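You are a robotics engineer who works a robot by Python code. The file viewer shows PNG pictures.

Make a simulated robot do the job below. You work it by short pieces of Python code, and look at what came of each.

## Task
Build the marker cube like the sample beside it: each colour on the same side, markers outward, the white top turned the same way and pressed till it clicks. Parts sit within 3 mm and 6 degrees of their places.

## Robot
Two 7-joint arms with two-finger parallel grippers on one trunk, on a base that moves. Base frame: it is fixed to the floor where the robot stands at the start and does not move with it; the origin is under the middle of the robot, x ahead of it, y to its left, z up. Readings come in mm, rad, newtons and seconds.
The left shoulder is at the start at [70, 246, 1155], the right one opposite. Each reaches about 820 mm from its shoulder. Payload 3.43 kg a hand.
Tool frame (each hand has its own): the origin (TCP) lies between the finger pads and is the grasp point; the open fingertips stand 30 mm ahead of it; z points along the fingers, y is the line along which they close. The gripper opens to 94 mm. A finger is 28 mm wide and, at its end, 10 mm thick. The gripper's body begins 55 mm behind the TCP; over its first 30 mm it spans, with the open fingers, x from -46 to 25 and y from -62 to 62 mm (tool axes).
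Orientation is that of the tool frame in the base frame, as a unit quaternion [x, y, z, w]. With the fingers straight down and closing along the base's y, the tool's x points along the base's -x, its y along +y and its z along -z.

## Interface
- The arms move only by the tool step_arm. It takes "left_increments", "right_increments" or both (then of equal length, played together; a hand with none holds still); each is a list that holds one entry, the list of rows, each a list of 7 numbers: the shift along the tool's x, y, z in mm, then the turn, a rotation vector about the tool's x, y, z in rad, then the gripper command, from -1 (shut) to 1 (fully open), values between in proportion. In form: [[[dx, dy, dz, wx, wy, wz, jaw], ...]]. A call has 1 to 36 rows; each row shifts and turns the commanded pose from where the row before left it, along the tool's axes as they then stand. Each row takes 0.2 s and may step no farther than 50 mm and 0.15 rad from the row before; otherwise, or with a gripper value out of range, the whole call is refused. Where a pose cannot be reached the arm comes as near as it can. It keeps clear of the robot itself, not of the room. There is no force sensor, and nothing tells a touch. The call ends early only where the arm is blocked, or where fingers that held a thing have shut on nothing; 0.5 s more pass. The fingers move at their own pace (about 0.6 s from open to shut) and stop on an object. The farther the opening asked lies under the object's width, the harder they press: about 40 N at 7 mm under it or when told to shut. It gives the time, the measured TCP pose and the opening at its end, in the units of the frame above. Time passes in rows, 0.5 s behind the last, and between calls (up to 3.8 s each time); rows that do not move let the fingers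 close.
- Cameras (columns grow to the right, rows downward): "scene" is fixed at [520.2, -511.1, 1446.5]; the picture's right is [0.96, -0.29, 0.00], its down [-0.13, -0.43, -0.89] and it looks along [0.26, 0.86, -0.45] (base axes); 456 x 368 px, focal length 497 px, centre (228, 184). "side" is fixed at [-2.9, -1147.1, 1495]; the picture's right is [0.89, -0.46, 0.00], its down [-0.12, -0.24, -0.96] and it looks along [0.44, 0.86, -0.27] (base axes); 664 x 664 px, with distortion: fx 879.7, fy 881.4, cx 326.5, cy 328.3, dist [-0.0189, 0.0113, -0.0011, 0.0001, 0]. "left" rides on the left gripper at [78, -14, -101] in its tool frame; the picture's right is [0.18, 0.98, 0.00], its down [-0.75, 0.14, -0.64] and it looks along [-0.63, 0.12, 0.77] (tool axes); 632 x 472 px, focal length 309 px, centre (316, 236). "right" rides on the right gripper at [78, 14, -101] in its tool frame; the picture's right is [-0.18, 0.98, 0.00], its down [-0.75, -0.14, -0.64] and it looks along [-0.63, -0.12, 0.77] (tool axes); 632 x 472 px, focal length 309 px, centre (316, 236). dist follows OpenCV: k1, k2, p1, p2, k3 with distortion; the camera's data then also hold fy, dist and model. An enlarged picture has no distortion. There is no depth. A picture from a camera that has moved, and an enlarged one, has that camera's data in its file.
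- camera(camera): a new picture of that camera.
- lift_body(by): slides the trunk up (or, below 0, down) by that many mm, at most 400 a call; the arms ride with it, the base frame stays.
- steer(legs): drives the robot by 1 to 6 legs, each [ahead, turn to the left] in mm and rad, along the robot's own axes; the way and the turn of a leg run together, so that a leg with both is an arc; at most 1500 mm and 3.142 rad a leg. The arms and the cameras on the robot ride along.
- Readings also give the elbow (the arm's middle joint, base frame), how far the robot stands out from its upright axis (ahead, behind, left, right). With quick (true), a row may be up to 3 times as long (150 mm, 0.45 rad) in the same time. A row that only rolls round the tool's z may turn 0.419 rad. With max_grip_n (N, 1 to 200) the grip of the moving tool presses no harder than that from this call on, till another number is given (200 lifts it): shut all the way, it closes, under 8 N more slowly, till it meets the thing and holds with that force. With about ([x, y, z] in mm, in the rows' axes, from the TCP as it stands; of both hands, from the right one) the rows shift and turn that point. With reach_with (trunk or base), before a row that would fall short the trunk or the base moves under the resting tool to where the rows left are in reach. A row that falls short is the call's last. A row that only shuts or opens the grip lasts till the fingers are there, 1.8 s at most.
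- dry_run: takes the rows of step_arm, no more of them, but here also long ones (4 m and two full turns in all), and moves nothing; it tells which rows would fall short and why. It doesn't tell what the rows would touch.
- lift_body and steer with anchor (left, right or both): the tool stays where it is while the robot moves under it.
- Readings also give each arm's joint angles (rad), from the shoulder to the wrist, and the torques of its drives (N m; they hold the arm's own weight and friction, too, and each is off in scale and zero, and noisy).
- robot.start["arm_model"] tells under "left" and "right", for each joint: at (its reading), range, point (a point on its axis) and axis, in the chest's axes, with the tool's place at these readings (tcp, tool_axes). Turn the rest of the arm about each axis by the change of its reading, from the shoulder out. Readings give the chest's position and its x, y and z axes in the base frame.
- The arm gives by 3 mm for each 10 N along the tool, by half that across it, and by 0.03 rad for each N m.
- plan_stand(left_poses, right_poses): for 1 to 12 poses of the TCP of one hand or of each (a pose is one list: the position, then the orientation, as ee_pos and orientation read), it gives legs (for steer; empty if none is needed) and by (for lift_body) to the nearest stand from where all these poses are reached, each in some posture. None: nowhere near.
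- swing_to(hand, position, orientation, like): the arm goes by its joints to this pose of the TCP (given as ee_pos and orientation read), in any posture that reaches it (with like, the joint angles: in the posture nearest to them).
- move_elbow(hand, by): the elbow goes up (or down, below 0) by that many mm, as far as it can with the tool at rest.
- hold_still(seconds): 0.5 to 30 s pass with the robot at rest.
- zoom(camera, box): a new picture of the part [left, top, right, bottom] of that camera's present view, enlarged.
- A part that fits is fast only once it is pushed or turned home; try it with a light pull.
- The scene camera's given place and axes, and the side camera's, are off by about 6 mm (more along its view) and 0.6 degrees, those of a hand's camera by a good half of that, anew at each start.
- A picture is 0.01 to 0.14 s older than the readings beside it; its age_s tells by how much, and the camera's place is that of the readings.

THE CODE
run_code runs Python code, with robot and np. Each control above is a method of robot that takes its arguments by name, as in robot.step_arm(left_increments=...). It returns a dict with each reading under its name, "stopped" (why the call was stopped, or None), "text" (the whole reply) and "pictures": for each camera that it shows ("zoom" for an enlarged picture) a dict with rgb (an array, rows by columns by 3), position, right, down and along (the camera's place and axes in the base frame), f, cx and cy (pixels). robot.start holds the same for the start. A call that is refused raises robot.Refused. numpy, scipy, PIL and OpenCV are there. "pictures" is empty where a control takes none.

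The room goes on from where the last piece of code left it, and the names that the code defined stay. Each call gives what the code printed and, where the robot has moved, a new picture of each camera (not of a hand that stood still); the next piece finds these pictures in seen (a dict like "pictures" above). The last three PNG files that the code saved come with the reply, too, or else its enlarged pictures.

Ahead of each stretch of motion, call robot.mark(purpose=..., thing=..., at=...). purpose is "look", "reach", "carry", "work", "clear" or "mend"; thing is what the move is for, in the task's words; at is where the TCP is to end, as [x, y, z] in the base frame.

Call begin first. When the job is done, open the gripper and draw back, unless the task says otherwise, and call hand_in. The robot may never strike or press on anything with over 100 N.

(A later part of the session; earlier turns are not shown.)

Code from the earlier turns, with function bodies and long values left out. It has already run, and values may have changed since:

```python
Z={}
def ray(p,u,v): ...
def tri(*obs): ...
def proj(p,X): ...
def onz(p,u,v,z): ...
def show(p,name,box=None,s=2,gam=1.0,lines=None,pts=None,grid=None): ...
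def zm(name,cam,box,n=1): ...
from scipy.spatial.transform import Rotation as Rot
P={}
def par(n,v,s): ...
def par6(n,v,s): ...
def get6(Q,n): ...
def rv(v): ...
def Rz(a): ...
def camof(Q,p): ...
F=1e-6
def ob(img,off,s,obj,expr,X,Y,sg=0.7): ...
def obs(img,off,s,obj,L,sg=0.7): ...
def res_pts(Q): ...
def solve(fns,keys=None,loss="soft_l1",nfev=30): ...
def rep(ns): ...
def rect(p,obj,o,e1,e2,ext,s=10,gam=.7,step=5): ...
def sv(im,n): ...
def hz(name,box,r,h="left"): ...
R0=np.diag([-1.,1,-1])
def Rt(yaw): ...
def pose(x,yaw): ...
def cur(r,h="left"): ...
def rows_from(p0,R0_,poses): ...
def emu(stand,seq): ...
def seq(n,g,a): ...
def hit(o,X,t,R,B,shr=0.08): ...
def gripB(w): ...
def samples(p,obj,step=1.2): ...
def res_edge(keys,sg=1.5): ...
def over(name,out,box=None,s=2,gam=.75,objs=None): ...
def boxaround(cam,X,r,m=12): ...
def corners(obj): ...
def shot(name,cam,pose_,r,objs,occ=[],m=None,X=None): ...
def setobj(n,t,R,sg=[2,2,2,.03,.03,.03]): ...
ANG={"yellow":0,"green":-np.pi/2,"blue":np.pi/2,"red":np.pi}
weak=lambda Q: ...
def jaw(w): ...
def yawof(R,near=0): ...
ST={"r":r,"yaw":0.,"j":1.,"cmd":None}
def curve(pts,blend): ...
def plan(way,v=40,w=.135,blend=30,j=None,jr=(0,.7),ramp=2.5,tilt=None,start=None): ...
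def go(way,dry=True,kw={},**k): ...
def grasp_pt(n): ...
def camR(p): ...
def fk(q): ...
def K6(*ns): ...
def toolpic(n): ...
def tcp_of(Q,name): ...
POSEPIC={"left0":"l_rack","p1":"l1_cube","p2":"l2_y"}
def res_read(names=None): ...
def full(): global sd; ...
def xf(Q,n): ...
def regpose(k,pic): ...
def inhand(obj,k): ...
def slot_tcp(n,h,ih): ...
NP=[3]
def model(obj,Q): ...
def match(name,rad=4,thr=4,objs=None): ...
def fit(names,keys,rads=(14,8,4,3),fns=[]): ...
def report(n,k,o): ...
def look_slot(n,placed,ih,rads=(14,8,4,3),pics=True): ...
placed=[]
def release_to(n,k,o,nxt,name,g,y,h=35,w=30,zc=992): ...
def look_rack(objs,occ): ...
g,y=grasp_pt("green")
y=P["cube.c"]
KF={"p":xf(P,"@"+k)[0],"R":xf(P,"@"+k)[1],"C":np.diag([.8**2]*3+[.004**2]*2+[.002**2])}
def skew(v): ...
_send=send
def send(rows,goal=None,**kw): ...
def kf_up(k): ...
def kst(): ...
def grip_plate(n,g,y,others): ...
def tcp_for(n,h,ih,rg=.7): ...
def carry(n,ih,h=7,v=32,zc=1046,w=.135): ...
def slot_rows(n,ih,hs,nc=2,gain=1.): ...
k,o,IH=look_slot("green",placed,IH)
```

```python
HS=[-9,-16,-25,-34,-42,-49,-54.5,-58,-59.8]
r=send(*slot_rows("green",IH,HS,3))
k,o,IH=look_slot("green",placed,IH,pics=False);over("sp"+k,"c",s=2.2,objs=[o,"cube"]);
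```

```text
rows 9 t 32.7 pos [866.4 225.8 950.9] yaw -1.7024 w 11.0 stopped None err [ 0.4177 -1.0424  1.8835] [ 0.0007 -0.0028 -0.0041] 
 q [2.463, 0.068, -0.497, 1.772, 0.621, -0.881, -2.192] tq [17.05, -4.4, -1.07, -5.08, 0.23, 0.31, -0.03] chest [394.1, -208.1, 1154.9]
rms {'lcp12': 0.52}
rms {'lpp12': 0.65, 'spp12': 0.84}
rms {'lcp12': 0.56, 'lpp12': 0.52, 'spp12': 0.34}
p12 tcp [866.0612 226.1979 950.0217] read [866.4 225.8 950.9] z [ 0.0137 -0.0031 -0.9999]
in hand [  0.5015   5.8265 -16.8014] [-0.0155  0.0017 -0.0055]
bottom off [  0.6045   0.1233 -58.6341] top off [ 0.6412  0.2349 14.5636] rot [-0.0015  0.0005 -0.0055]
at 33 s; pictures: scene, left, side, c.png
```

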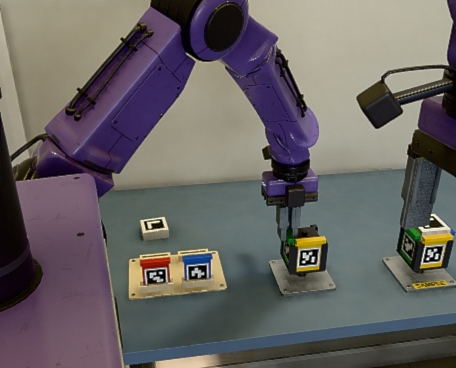

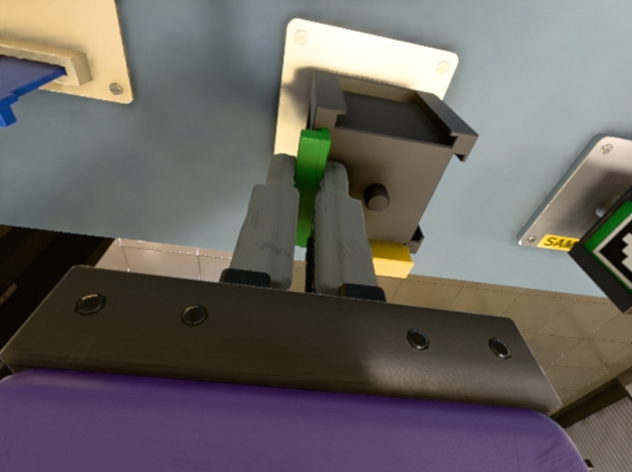

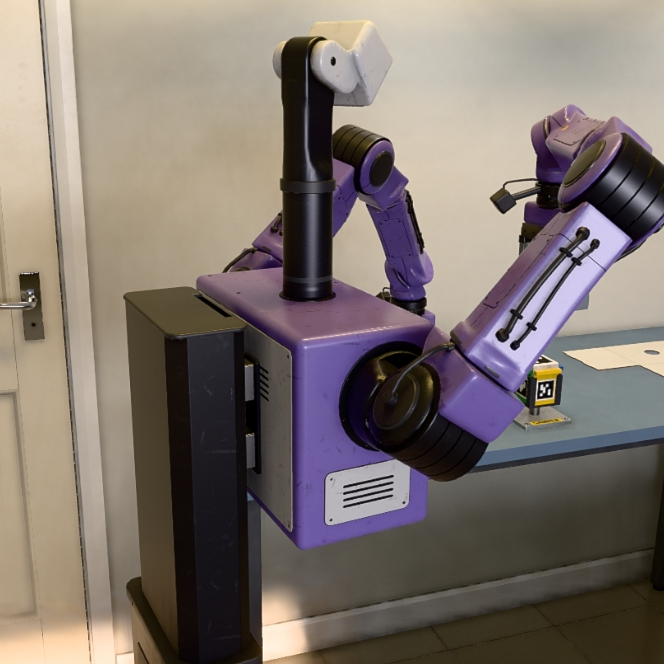

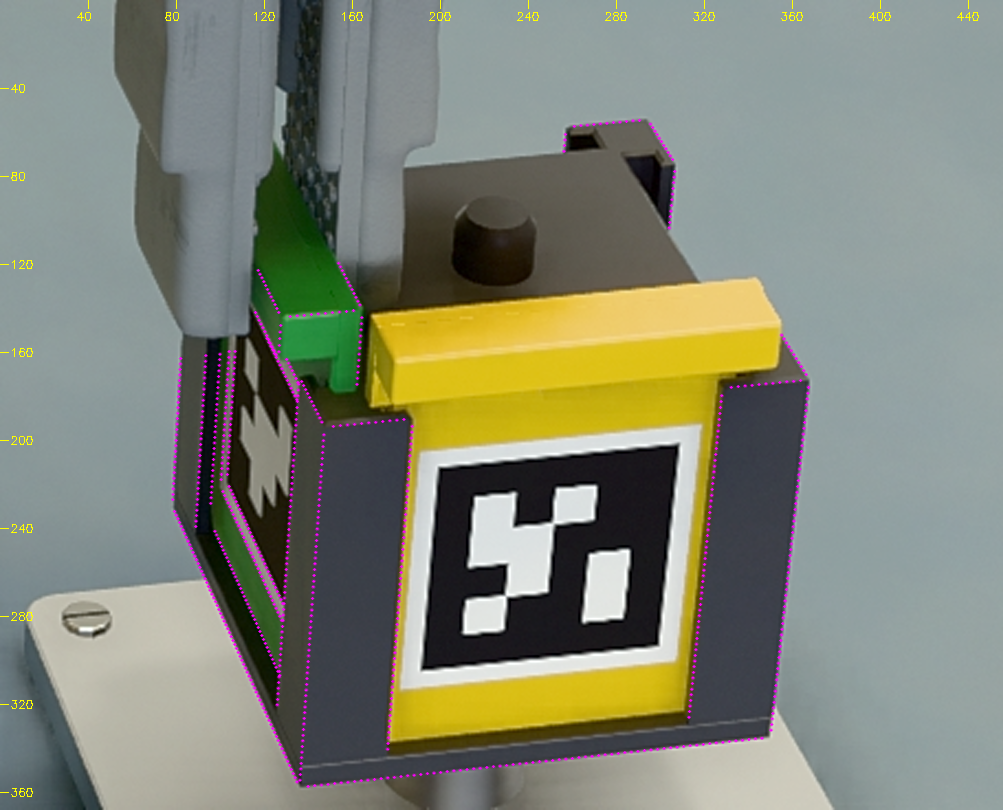

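```python
def release_to(n,k,o,name,g,y,h=35,w=27,zc=992):
    setobj(n+"_c",*xf(P,o),[1,1,1,.005,.005,.005]);placed.append(n+"_c")
    st=kst();y0=yawof(st[1],ST["yaw"])
    rows,goal,yy=plan([[*st[0][:2],zc,y0],[*g[:2],zc-5,y],[*(g+[0,0,h]),y]],blend=[22,30],v=36,w=.14,ramp=3,start=st)
    d=robot.dry_run(left_increments=[rows])["text"];assert "every row is in reach" in d,d
    robot.mark(purpose="clear",thing=n+" marker plate",at=st[0].tolist())
    send([[0]*6+[jaw(27)]])
    robot.mark(purpose="reach",thing=name,at=g.tolist())
    return go([[*st[0][:2],zc,y0],[*g[:2],zc-5,y],[*(g+[0,0,h]),y]],dry=False,blend=[22,30],v=36,w=.14,ramp=3,j=jaw(w),jr=(.3,.7),start=st)
g,y=grasp_pt("blue");y=P["cube.c"];g=g+[0,.3,.5];print(g)
r=release_to("green",k,o,"blue marker plate",g,y)
k=look_rack(["blue","red","top"],["red","blue"]);kf_up(k)
```

```text
[692.6362 249.8533 916.104 ]
rows 1 t 33.5 pos [867.2 226.  951.4] yaw -1.7024 w 26.9 stopped None 
 q [2.461, 0.068, -0.496, 1.77, 0.623, -0.883, -2.19] tq [18.3, -4.03, -1.43, -4.27, -0.01, 0.07, -0.11] chest [394.5, -208.1, 1154.9]
rows 16 t 37.2 pos [691.9 251.5 950.4] yaw -0.1321 w 26.9 stopped None err [-0.7362  1.6467 -0.704 ] [-0.0004 -0.006  -0.0019] 
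 q [2.594, -0.082, -0.831, 2.3, 0.986, -0.764, -1.333] tq [10.76, -3.6, -2.48, -3.22, 0.07, 0.08, -0.14] chest [394.5, -208.2, 1154.9]
rms {'lp13blue': 0.76, 'lp13red': 0.34, 'lp13top': 0.67}
p13 tcp [692.8345 250.0818 951.3376] -0.13391569045972068 [ 0.0044  0.0013 -1.    ] read [691.9 251.5 950.4]
innov [ 0.1983  0.2285  0.2336  0.0013 -0.0044 -0.0038] left [ 0.0522  0.0178  0.1261  0.0009 -0.0033 -0.0021]
at 37 s; pictures: scene, left, side, a.png, b.png
```

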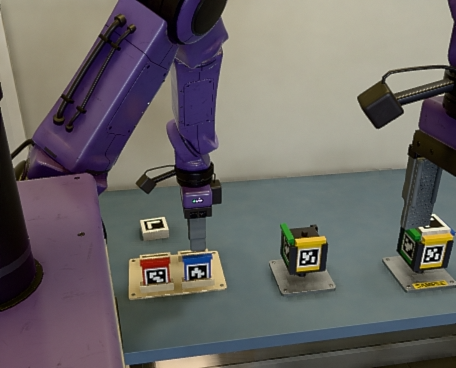

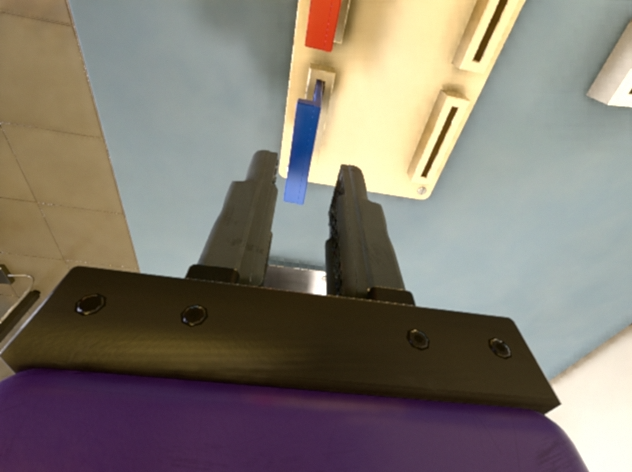

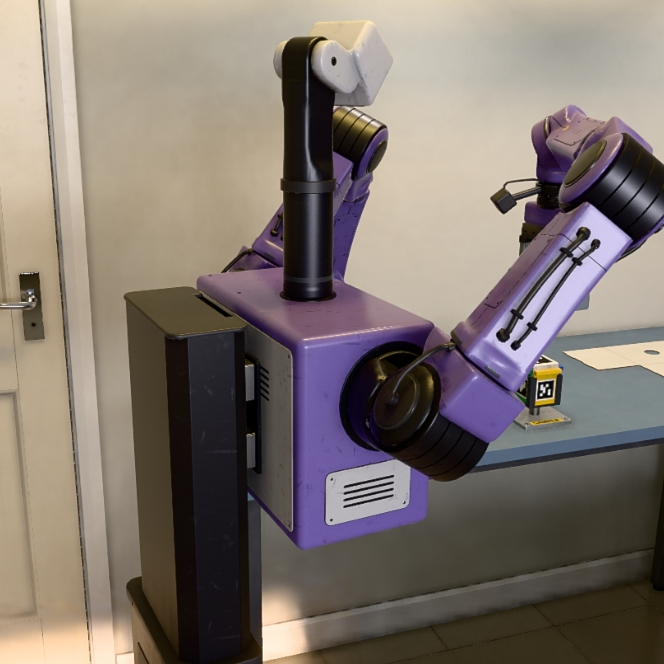

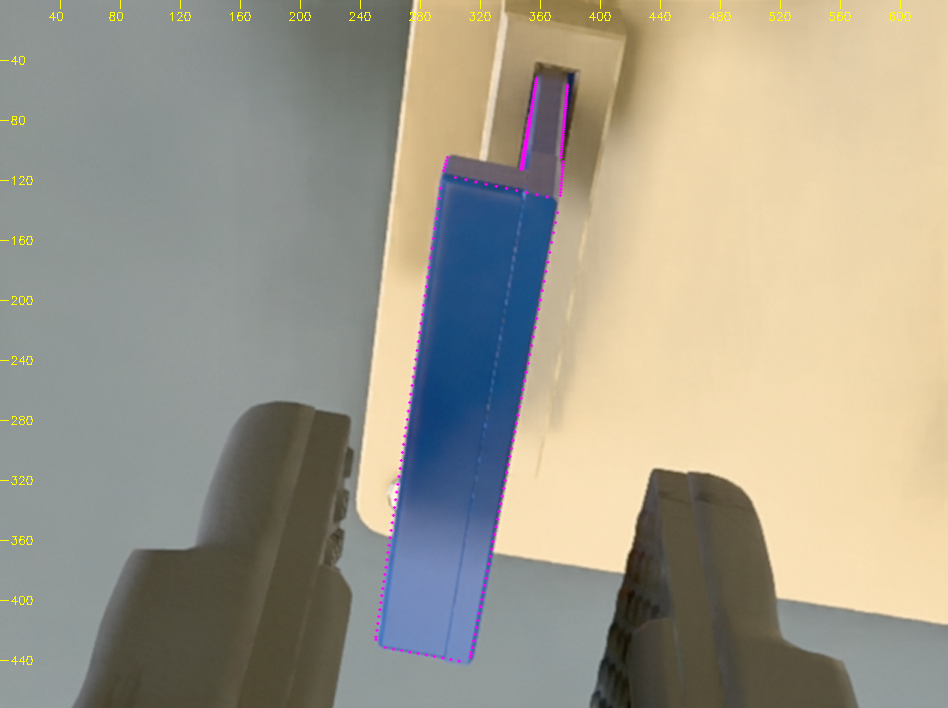

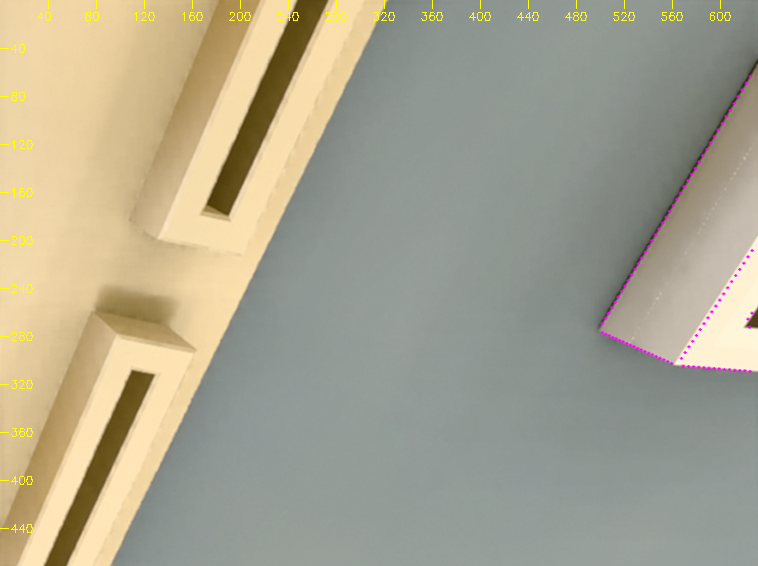

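```python
def res_kf(k):
    p0,Rk=kst()
    def f(Q):
        t,R=tcp_of(Q,POSEPIC[k]);return np.r_[(t-p0)/.7,Rot.from_matrix(R@Rk.T).as_rotvec()/.005]
    return f
def grip_plate(n,g,y,others):
    rows,goal,ST["yaw"]=plan([[*(g+[0,0,18]),y],[*g,y]],v=14,blend=10,start=kst(),ramp=2)
    rows+=[[0]*6+[ST["j"]],[0]*6+[-1]]
    r=send(rows,goal,max_grip_n=30)
    NP[0]+=1;k="p%d"%NP[0];o=n+"_"+k
    t,R=xf(P,n);tp,tR=kst();A=tR@R0.T;ih=A.T@(t-tp);ih[1]=5.9
    setobj(o,tp+A@ih,A@rv([-.012,0,0]),[.5,1,.3,.01,.005,.005]);setobj("hold"+n,t+Rz(y)@[0,3,0],Rz(y),[F]*6)
    shot("lg"+k,"left",k,r,[o],others+["hold"+n]);shot("sg"+k,"scene",k,r,[o],others+["hold"+n]);regpose(k,"lg"+k)
    fit(["sg"+k],K6(o),(6,3));solve([res_read([k]),res_kf(k)],K6(k))
    fit(["lg"+k,"sg"+k],K6(o,k),(14,8,4,3),fns=[res_read([k]),res_kf(k)]);print(xf(P,"@"+k)[0]);over("lg"+k,"a",s=1.5);over("sg"+k,"c");return k,inhand(o,k)
k,IH=grip_plate("blue",g,y,["red"])
```

```text
rows 7 t 39.8 pos [693.1 251.2 916.7] yaw -0.1321 w 10.9 stopped None err [0.4638 1.3467 0.596 ] [-0.0004 -0.006  -0.0019] 
 q [2.529, 0.003, -0.784, 2.288, 1.031, -0.651, -1.429] tq [11.48, -4.28, -1.94, -2.83, -0.07, 0.02, -0.01] chest [394.6, -208.2, 1154.9]
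rms {'sgp14': 0.41}
rms {'lgp14': 0.43, 'sgp14': 0.42}
[693.051  250.216  916.7413]
in hand [ -0.4051   5.8502 -19.6545] [-0.0056  0.0046 -0.0009]
at 40 s; pictures: scene, left, side, a.png, c.png
```

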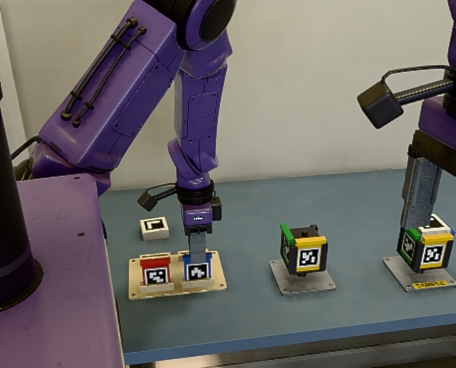

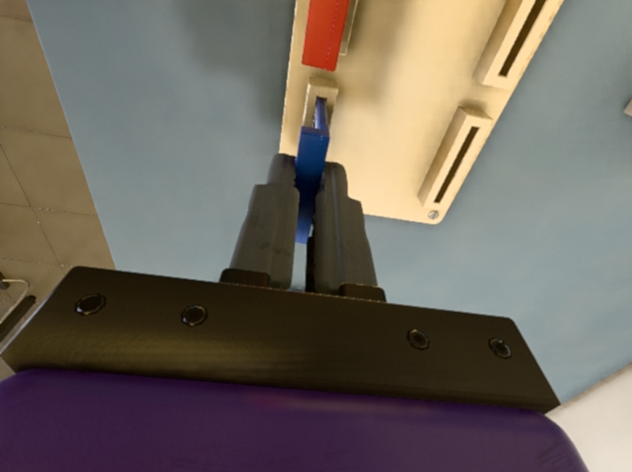

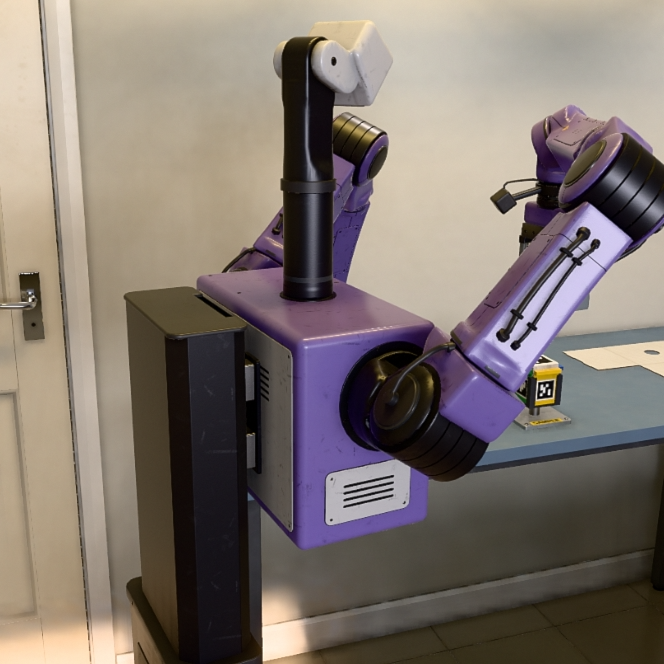

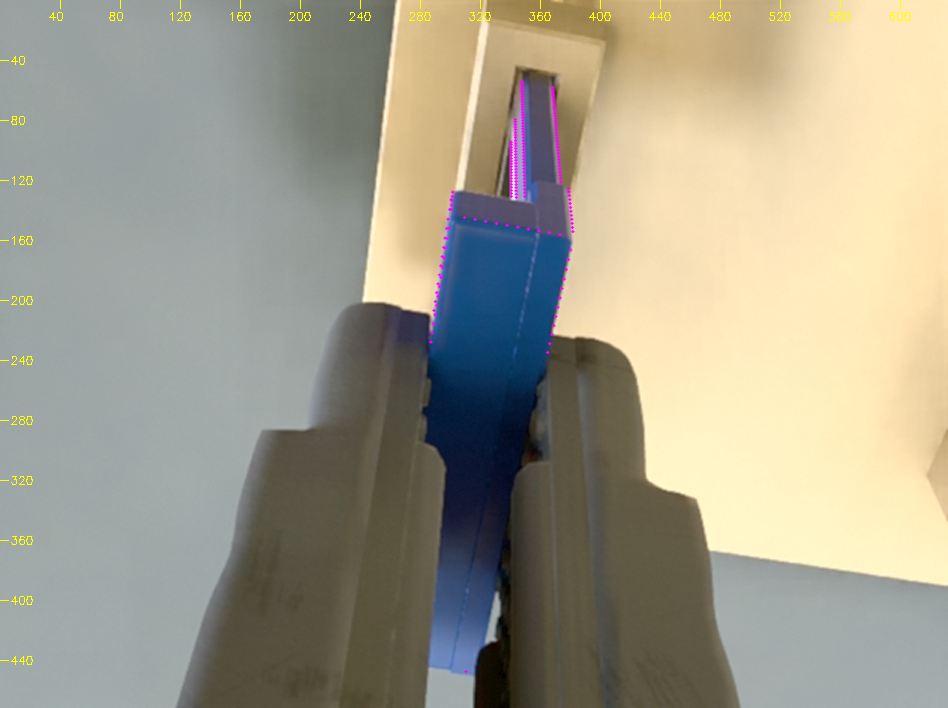

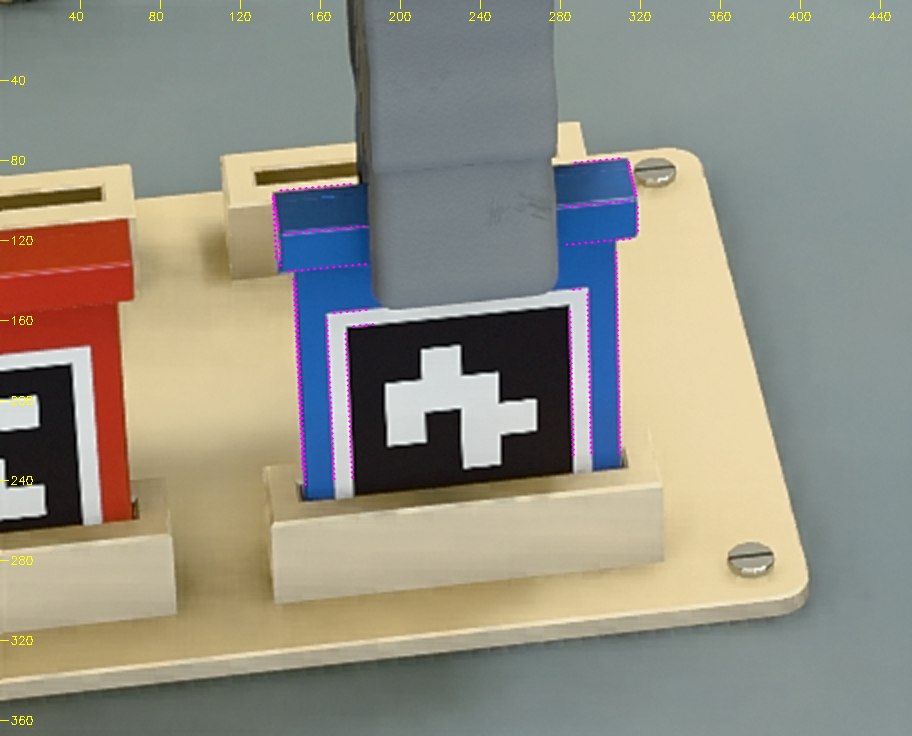

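```python
r=carry("blue",IH,zc=1050)
k,o,IH=look_slot("blue",placed,IH);kf_up(k)
```

```text
rows 20 t 44.2 pos [ 933.8  218.8 1020.4] yaw 1.4392 w 10.9 stopped None err [-2.0689  1.1703  1.8296] [-0.002   0.0007 -0.0021] 
 q [2.264, -0.176, -0.766, 1.45, 1.119, -1.375, 1.033] tq [20.45, -2.05, -4.19, -4.38, -0.01, 0.04, -0.09] chest [394.5, -208.0, 1154.0]
rms {'lcp15': 0.77}
rms {'lpp15': 1.01, 'spp15': 0.64}
rms {'lcp15': 0.75, 'lpp15': 0.55, 'spp15': 0.29}
p15 tcp [ 934.6836  220.0548 1017.8796] read [ 933.8  218.8 1020.4] z [-0.0058 -0.0079 -1.    ]
in hand [ -0.508    5.8226 -18.9784] [-0.0057  0.0018 -0.0027]
bottom off [1.2966 1.5329 7.    ] top off [ 2.0571  1.6013 80.1938] rot [-0.001   0.0104 -0.008 ]
innov [-1.1853  2.4251 -0.6908 -0.0116  0.0024 -0.0059] left [-0.2999  0.6133 -0.1597 -0.0077  0.0015 -0.003 ]
at 44 s; pictures: scene, left, side, a.png, b.png, c.png
```

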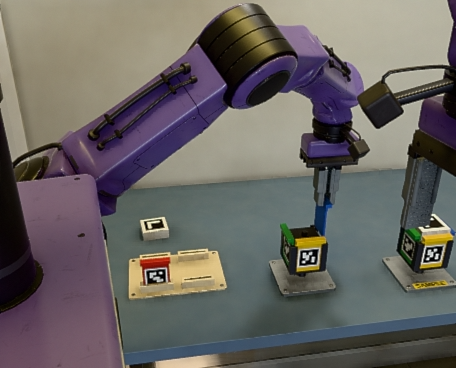

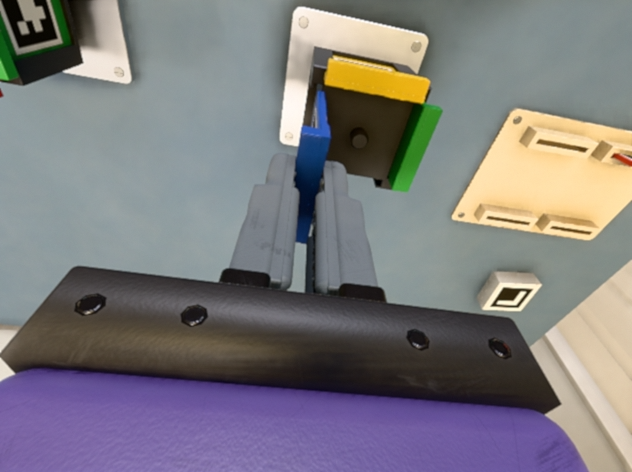

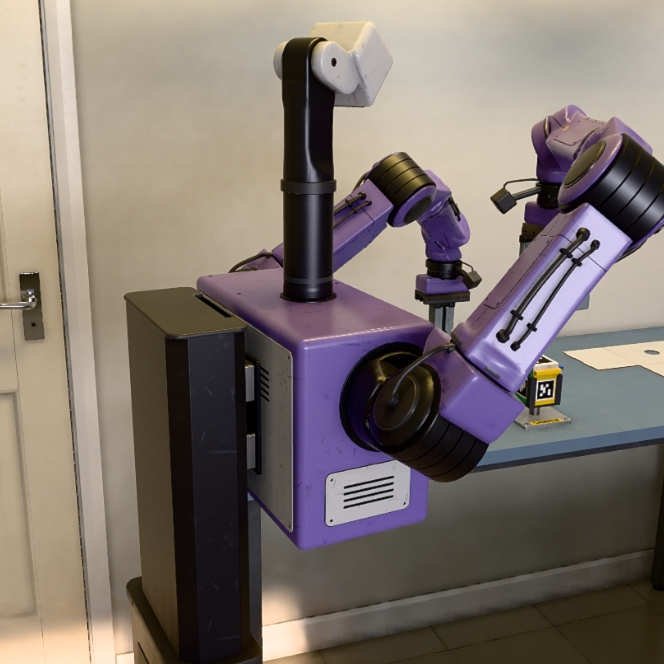

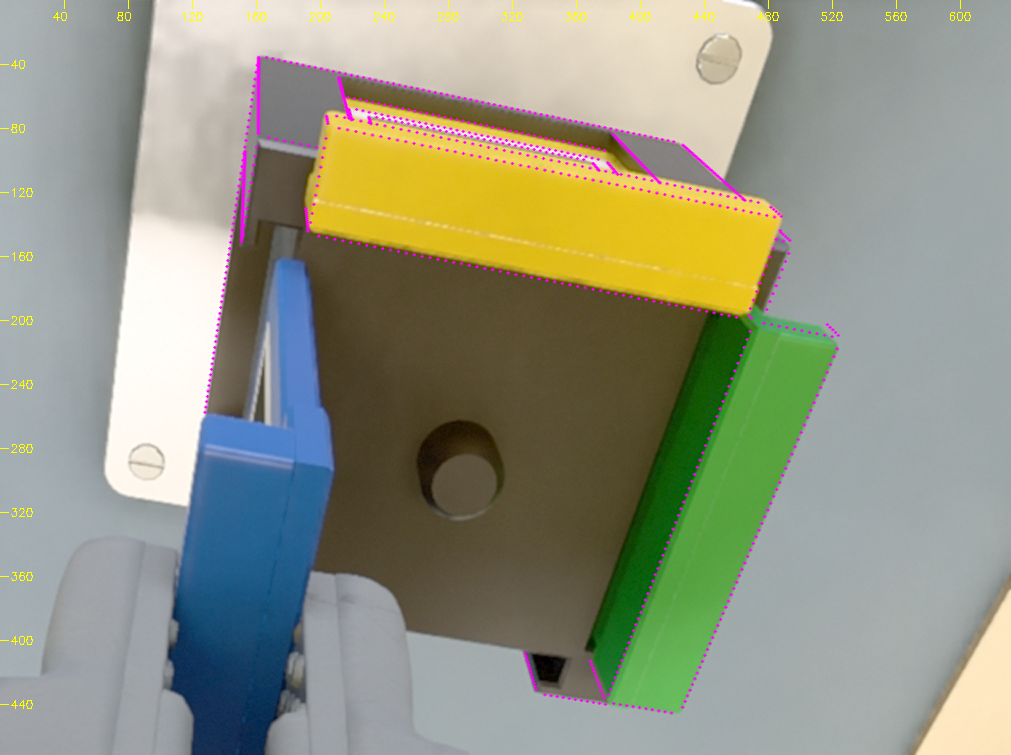

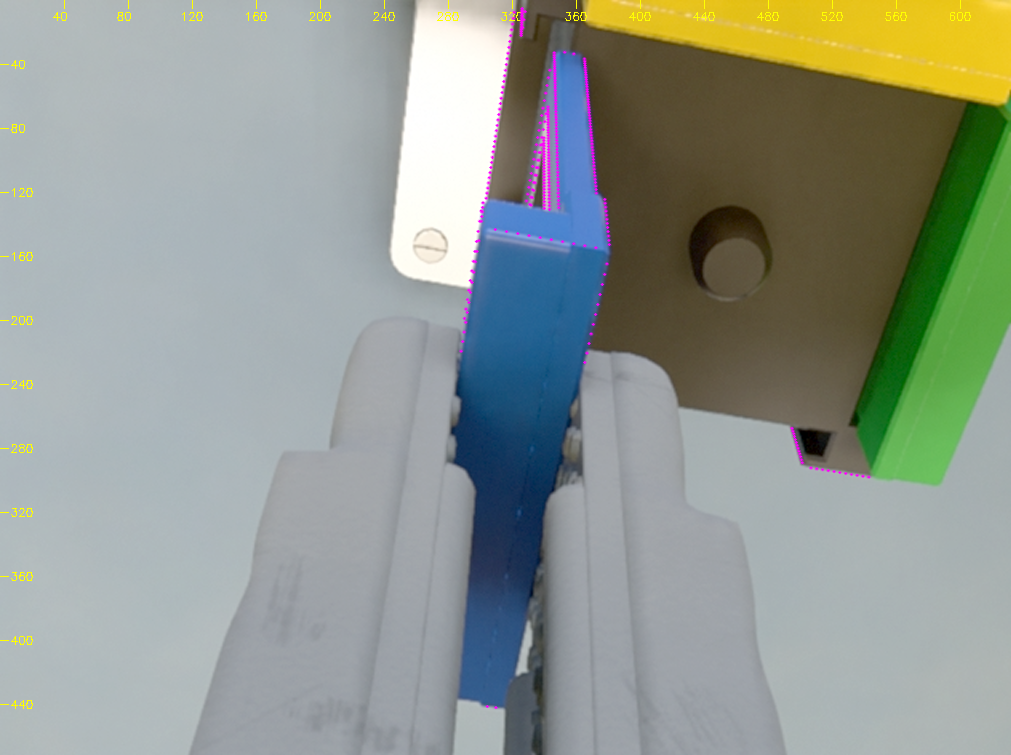

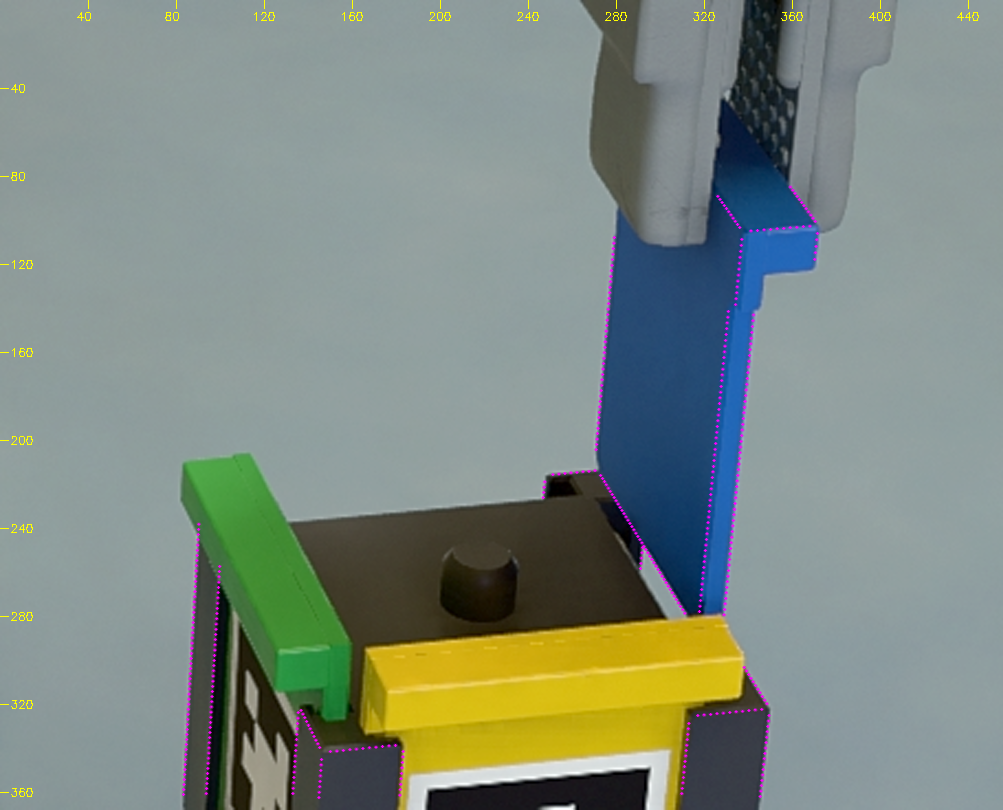

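```python
def refine(n,k,o):
    Z["sp"+k]["objs"]=[o]+placed
    fit(["lc"+k,"lp"+k,"sp"+k],K6(k,o,*placed),(5,3),fns=[res_read([k])])
    C_,Rc=xf(P,"cube")
    for m in placed: S=Rc@Rz(ANG[m[:-2]]);t,R=xf(P,m);print(m,S.T@(t-C_),Rot.from_matrix(S.T@R).as_rotvec())
    return report(n,k,o)
IH=refine("blue",k,o);kf_up(k)
r=send(*slot_rows("blue",IH,[5,3,1.2,-1,-4]))
k,o,IH=look_slot("blue",placed,IH);kf_up(k)
```

```text
rms {'lcp15': 0.56, 'lpp15': 0.51, 'spp15': 0.39}
yellow_c [  0.1411 -29.8449  14.2468] [0.0082 0.0003 0.0008]
green_c [  0.3604 -29.9047  14.0805] [ 0.0062 -0.0017 -0.0015]
p15 tcp [ 934.2899  218.9096 1018.9332] read [ 933.8  218.8 1020.4] z [-0.0031 -0.0013 -1.    ]
in hand [ -0.1932   5.8786 -19.6142] [-0.0054  0.003  -0.0026]
bottom off [0.9641 1.6825 7.3996] top off [ 1.3122  1.8639 80.5963] rot [-0.0025  0.0047 -0.0074]
innov [-0.6936 -0.5319  0.8939 -0.0011 -0.0013 -0.0025] left [-0.3913 -0.292   0.4984 -0.0008 -0.0008 -0.0016]
rows 5 t 45.6 pos [ 936.5  217.  1007. ] yaw 1.4464 w 10.9 stopped None err [ 0.5607 -0.361  -0.5253] [0.0074 0.005  0.0034] 
 q [2.241, -0.182, -0.759, 1.449, 1.117, -1.349, 1.037] tq [20.28, -1.64, -3.57, -5.08, 0.23, 0.42, 0.0] chest [394.4, -208.1, 1154.0]
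rms {'lcp16': 0.53}
rms {'lpp16': 0.93, 'spp16': 0.6}
rms {'lcp16': 0.54, 'lpp16': 0.47, 'spp16': 0.36}
p16 tcp [ 936.587   216.8316 1008.1328] read [ 936.5  217.  1007. ] z [-0.0061  0.0071 -1.    ]
in hand [  0.0439   5.8788 -19.6053] [-0.0049  0.0015 -0.0046]
bottom off [ 0.2464 -0.4499 -3.3673] top off [-0.1015 -0.6039 69.8295] rot [ 0.0021 -0.0048 -0.002 ]
innov [ 0.6477 -0.5294  0.6074  0.0039  0.0019  0.0004] left [ 0.4394 -0.3614  0.4155  0.0032  0.0016  0.0003]
at 46 s; pictures: scene, left, side, a.png, b.png, c.png
```

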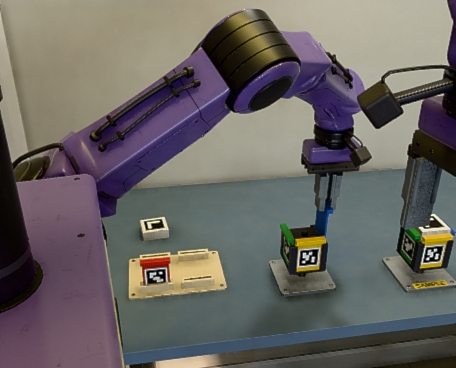

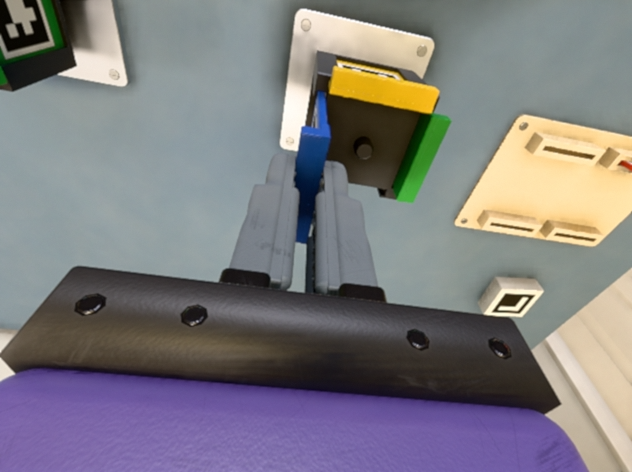

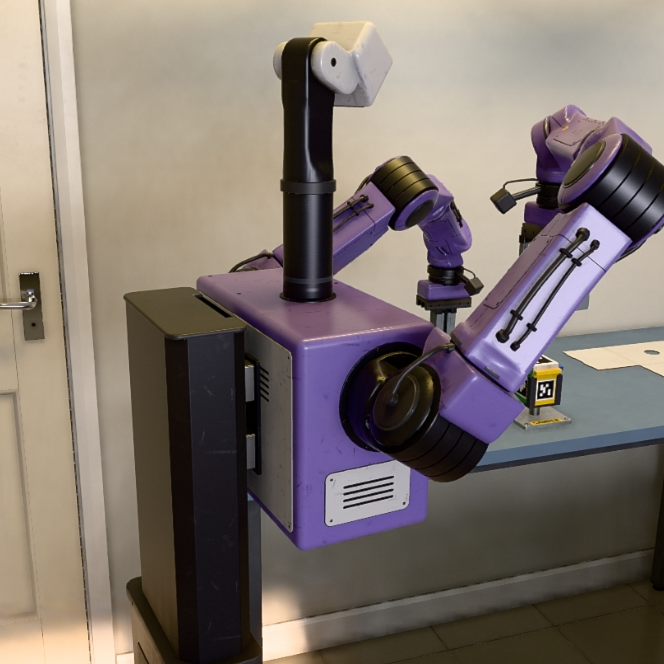

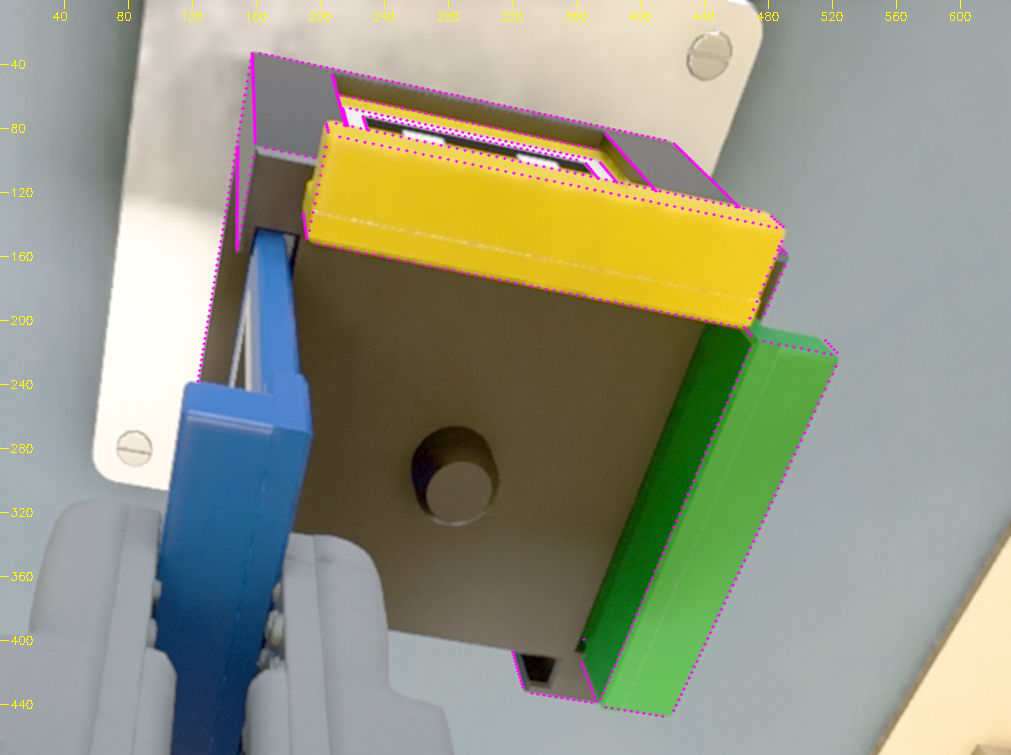

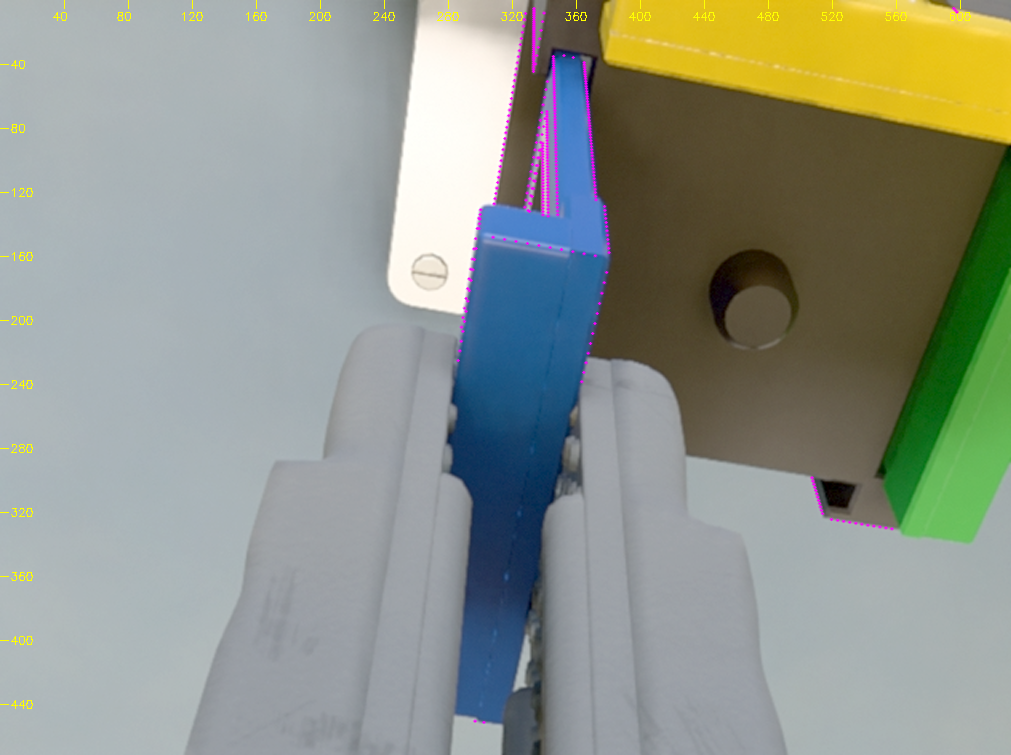

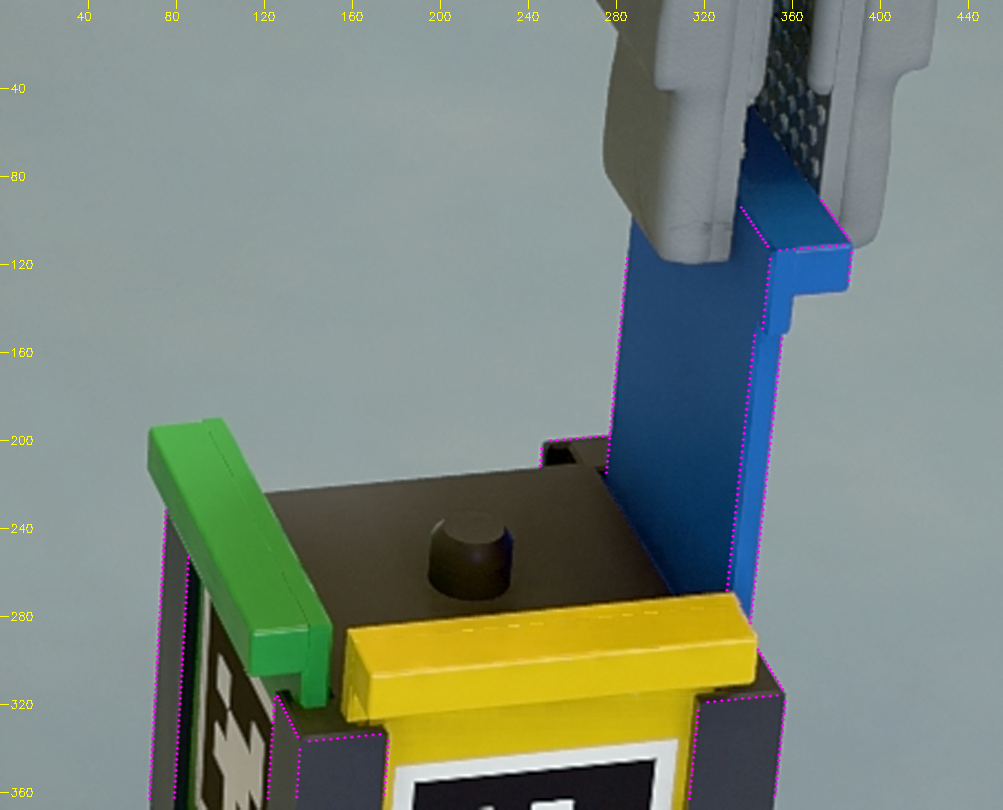

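```python
HS=[-6,-11,-19,-28,-37,-45,-52,-57,-59.8]
r=send(*slot_rows("blue",IH,HS,3))
k,o,IH=look_slot("blue",placed,IH,pics=False);over("sp"+k,"c",s=2.2,objs=[o,"cube"]);
```

```text
rows 9 t 47.6 pos [935.9 217.1 954.1] yaw 1.4463 w 10.9 stopped None err [-0.0089 -0.0448  2.3815] [ 0.0069 -0.0017  0.0017] 
 q [2.157, -0.157, -0.721, 1.468, 1.119, -1.211, 0.963] tq [20.28, -1.28, -3.91, -4.37, -0.02, -0.06, -0.04] chest [394.7, -208.2, 1154.0]
rms {'lcp17': 0.48}
rms {'lpp17': 0.63, 'spp17': 0.55}
rms {'lcp17': 0.48, 'lpp17': 0.49, 'spp17': 0.42}
p17 tcp [935.8576 217.3038 952.9685] read [935.9 217.1 954.1] z [-0.0018  0.0053 -1.    ]
in hand [ -0.1316   5.9043 -19.6896] [-0.0052  0.     -0.0027]
bottom off [  0.429   -0.0872 -58.6437] top off [ 0.0617  0.1167 14.5528] rot [-0.0028 -0.005   0.0019]
at 48 s; pictures: scene, left, side, c.png
```

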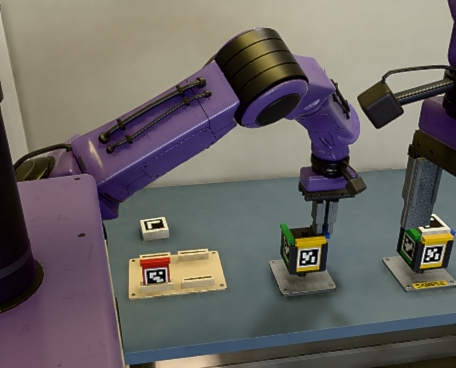

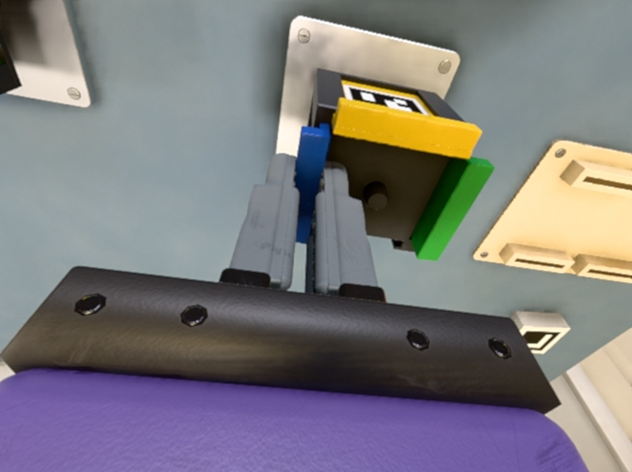

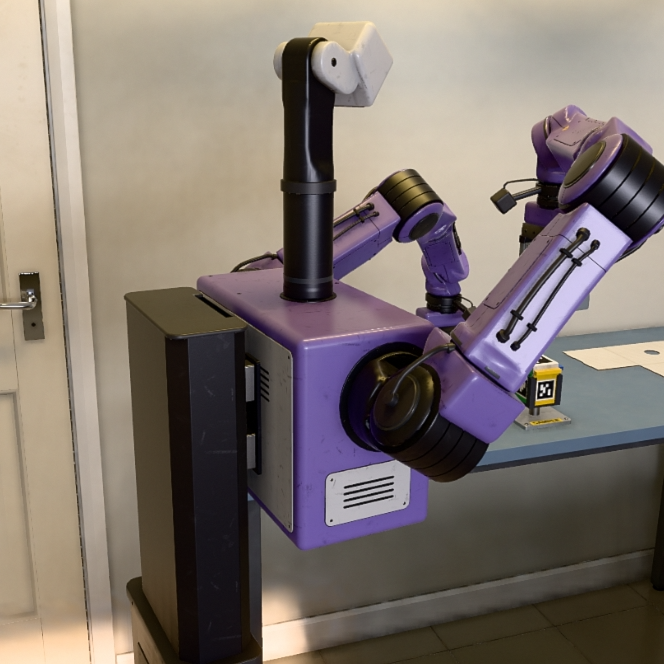

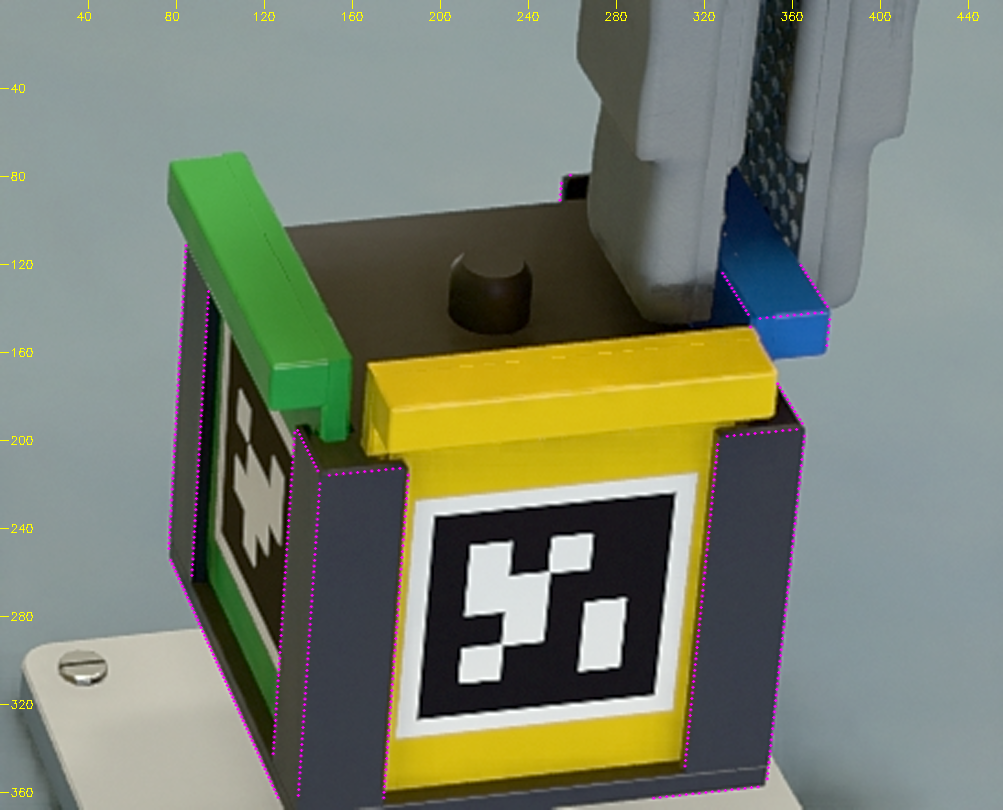

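```python
g,y=grasp_pt("red");y=P["cube.c"];print(g)
q,Rq=tcp_for("red",7,IH);p0,Rk=kst()
seqs=[(p0+[0,0,40],Rk,0),(g+[0,0,72],Rt(y),0),(g,Rt(y),0),(g+[0,0,125],Rt(y),0),((g+q)/2*[1,1,0]+[0,0,1050],Rt(y+np.pi/2),0),(q+[0,0,30],Rq,0),(q-[0,0,67],Rq,0)]
d=robot.dry_run(left_increments=[rows_from(p0,Rk,seqs)])["text"];print(d);assert "every row is in reach" in d
r=release_to("blue",k,o,"red marker plate",g,y,zc=996)
k=look_rack(["red","top"],["red"]);kf_up(k)
```

```text
[613.36   260.3157 915.5923]
every row is in reach
rows 1 t 48.2 pos [936.  217.3 953.8] yaw 1.4463 w 26.9 stopped None 
 q [2.157, -0.157, -0.721, 1.466, 1.119, -1.211, 0.963] tq [20.69, -1.95, -4.27, -3.89, 0.03, -0.05, -0.05] chest [394.7, -208.1, 1154.0]
rows 16 t 51.9 pos [612.9 258.8 950.6] yaw -0.1241 w 26.9 stopped None err [-0.46   -1.5157  0.0077] [ 0.004  -0.0003  0.0061] 
 q [2.754, 0.019, -0.995, 2.464, 0.803, -0.618, -1.499] tq [7.28, -5.64, -1.58, -3.68, 0.01, -0.04, -0.04] chest [394.5, -208.5, 1154.5]
rms {'lp18red': 0.57, 'lp18top': 0.77}
p18 tcp [613.8719 258.4343 950.2528] -0.12502291889603265 [-0.001   0.0041 -1.    ] read [612.9 258.8 950.6]
innov [ 0.5118 -1.8814 -0.3395  0.0041  0.001   0.0051] left [ 0.1166 -0.3205 -0.0694  0.003   0.0008  0.0021]
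at 52 s; pictures: scene, left, side, a.png, b.png
```

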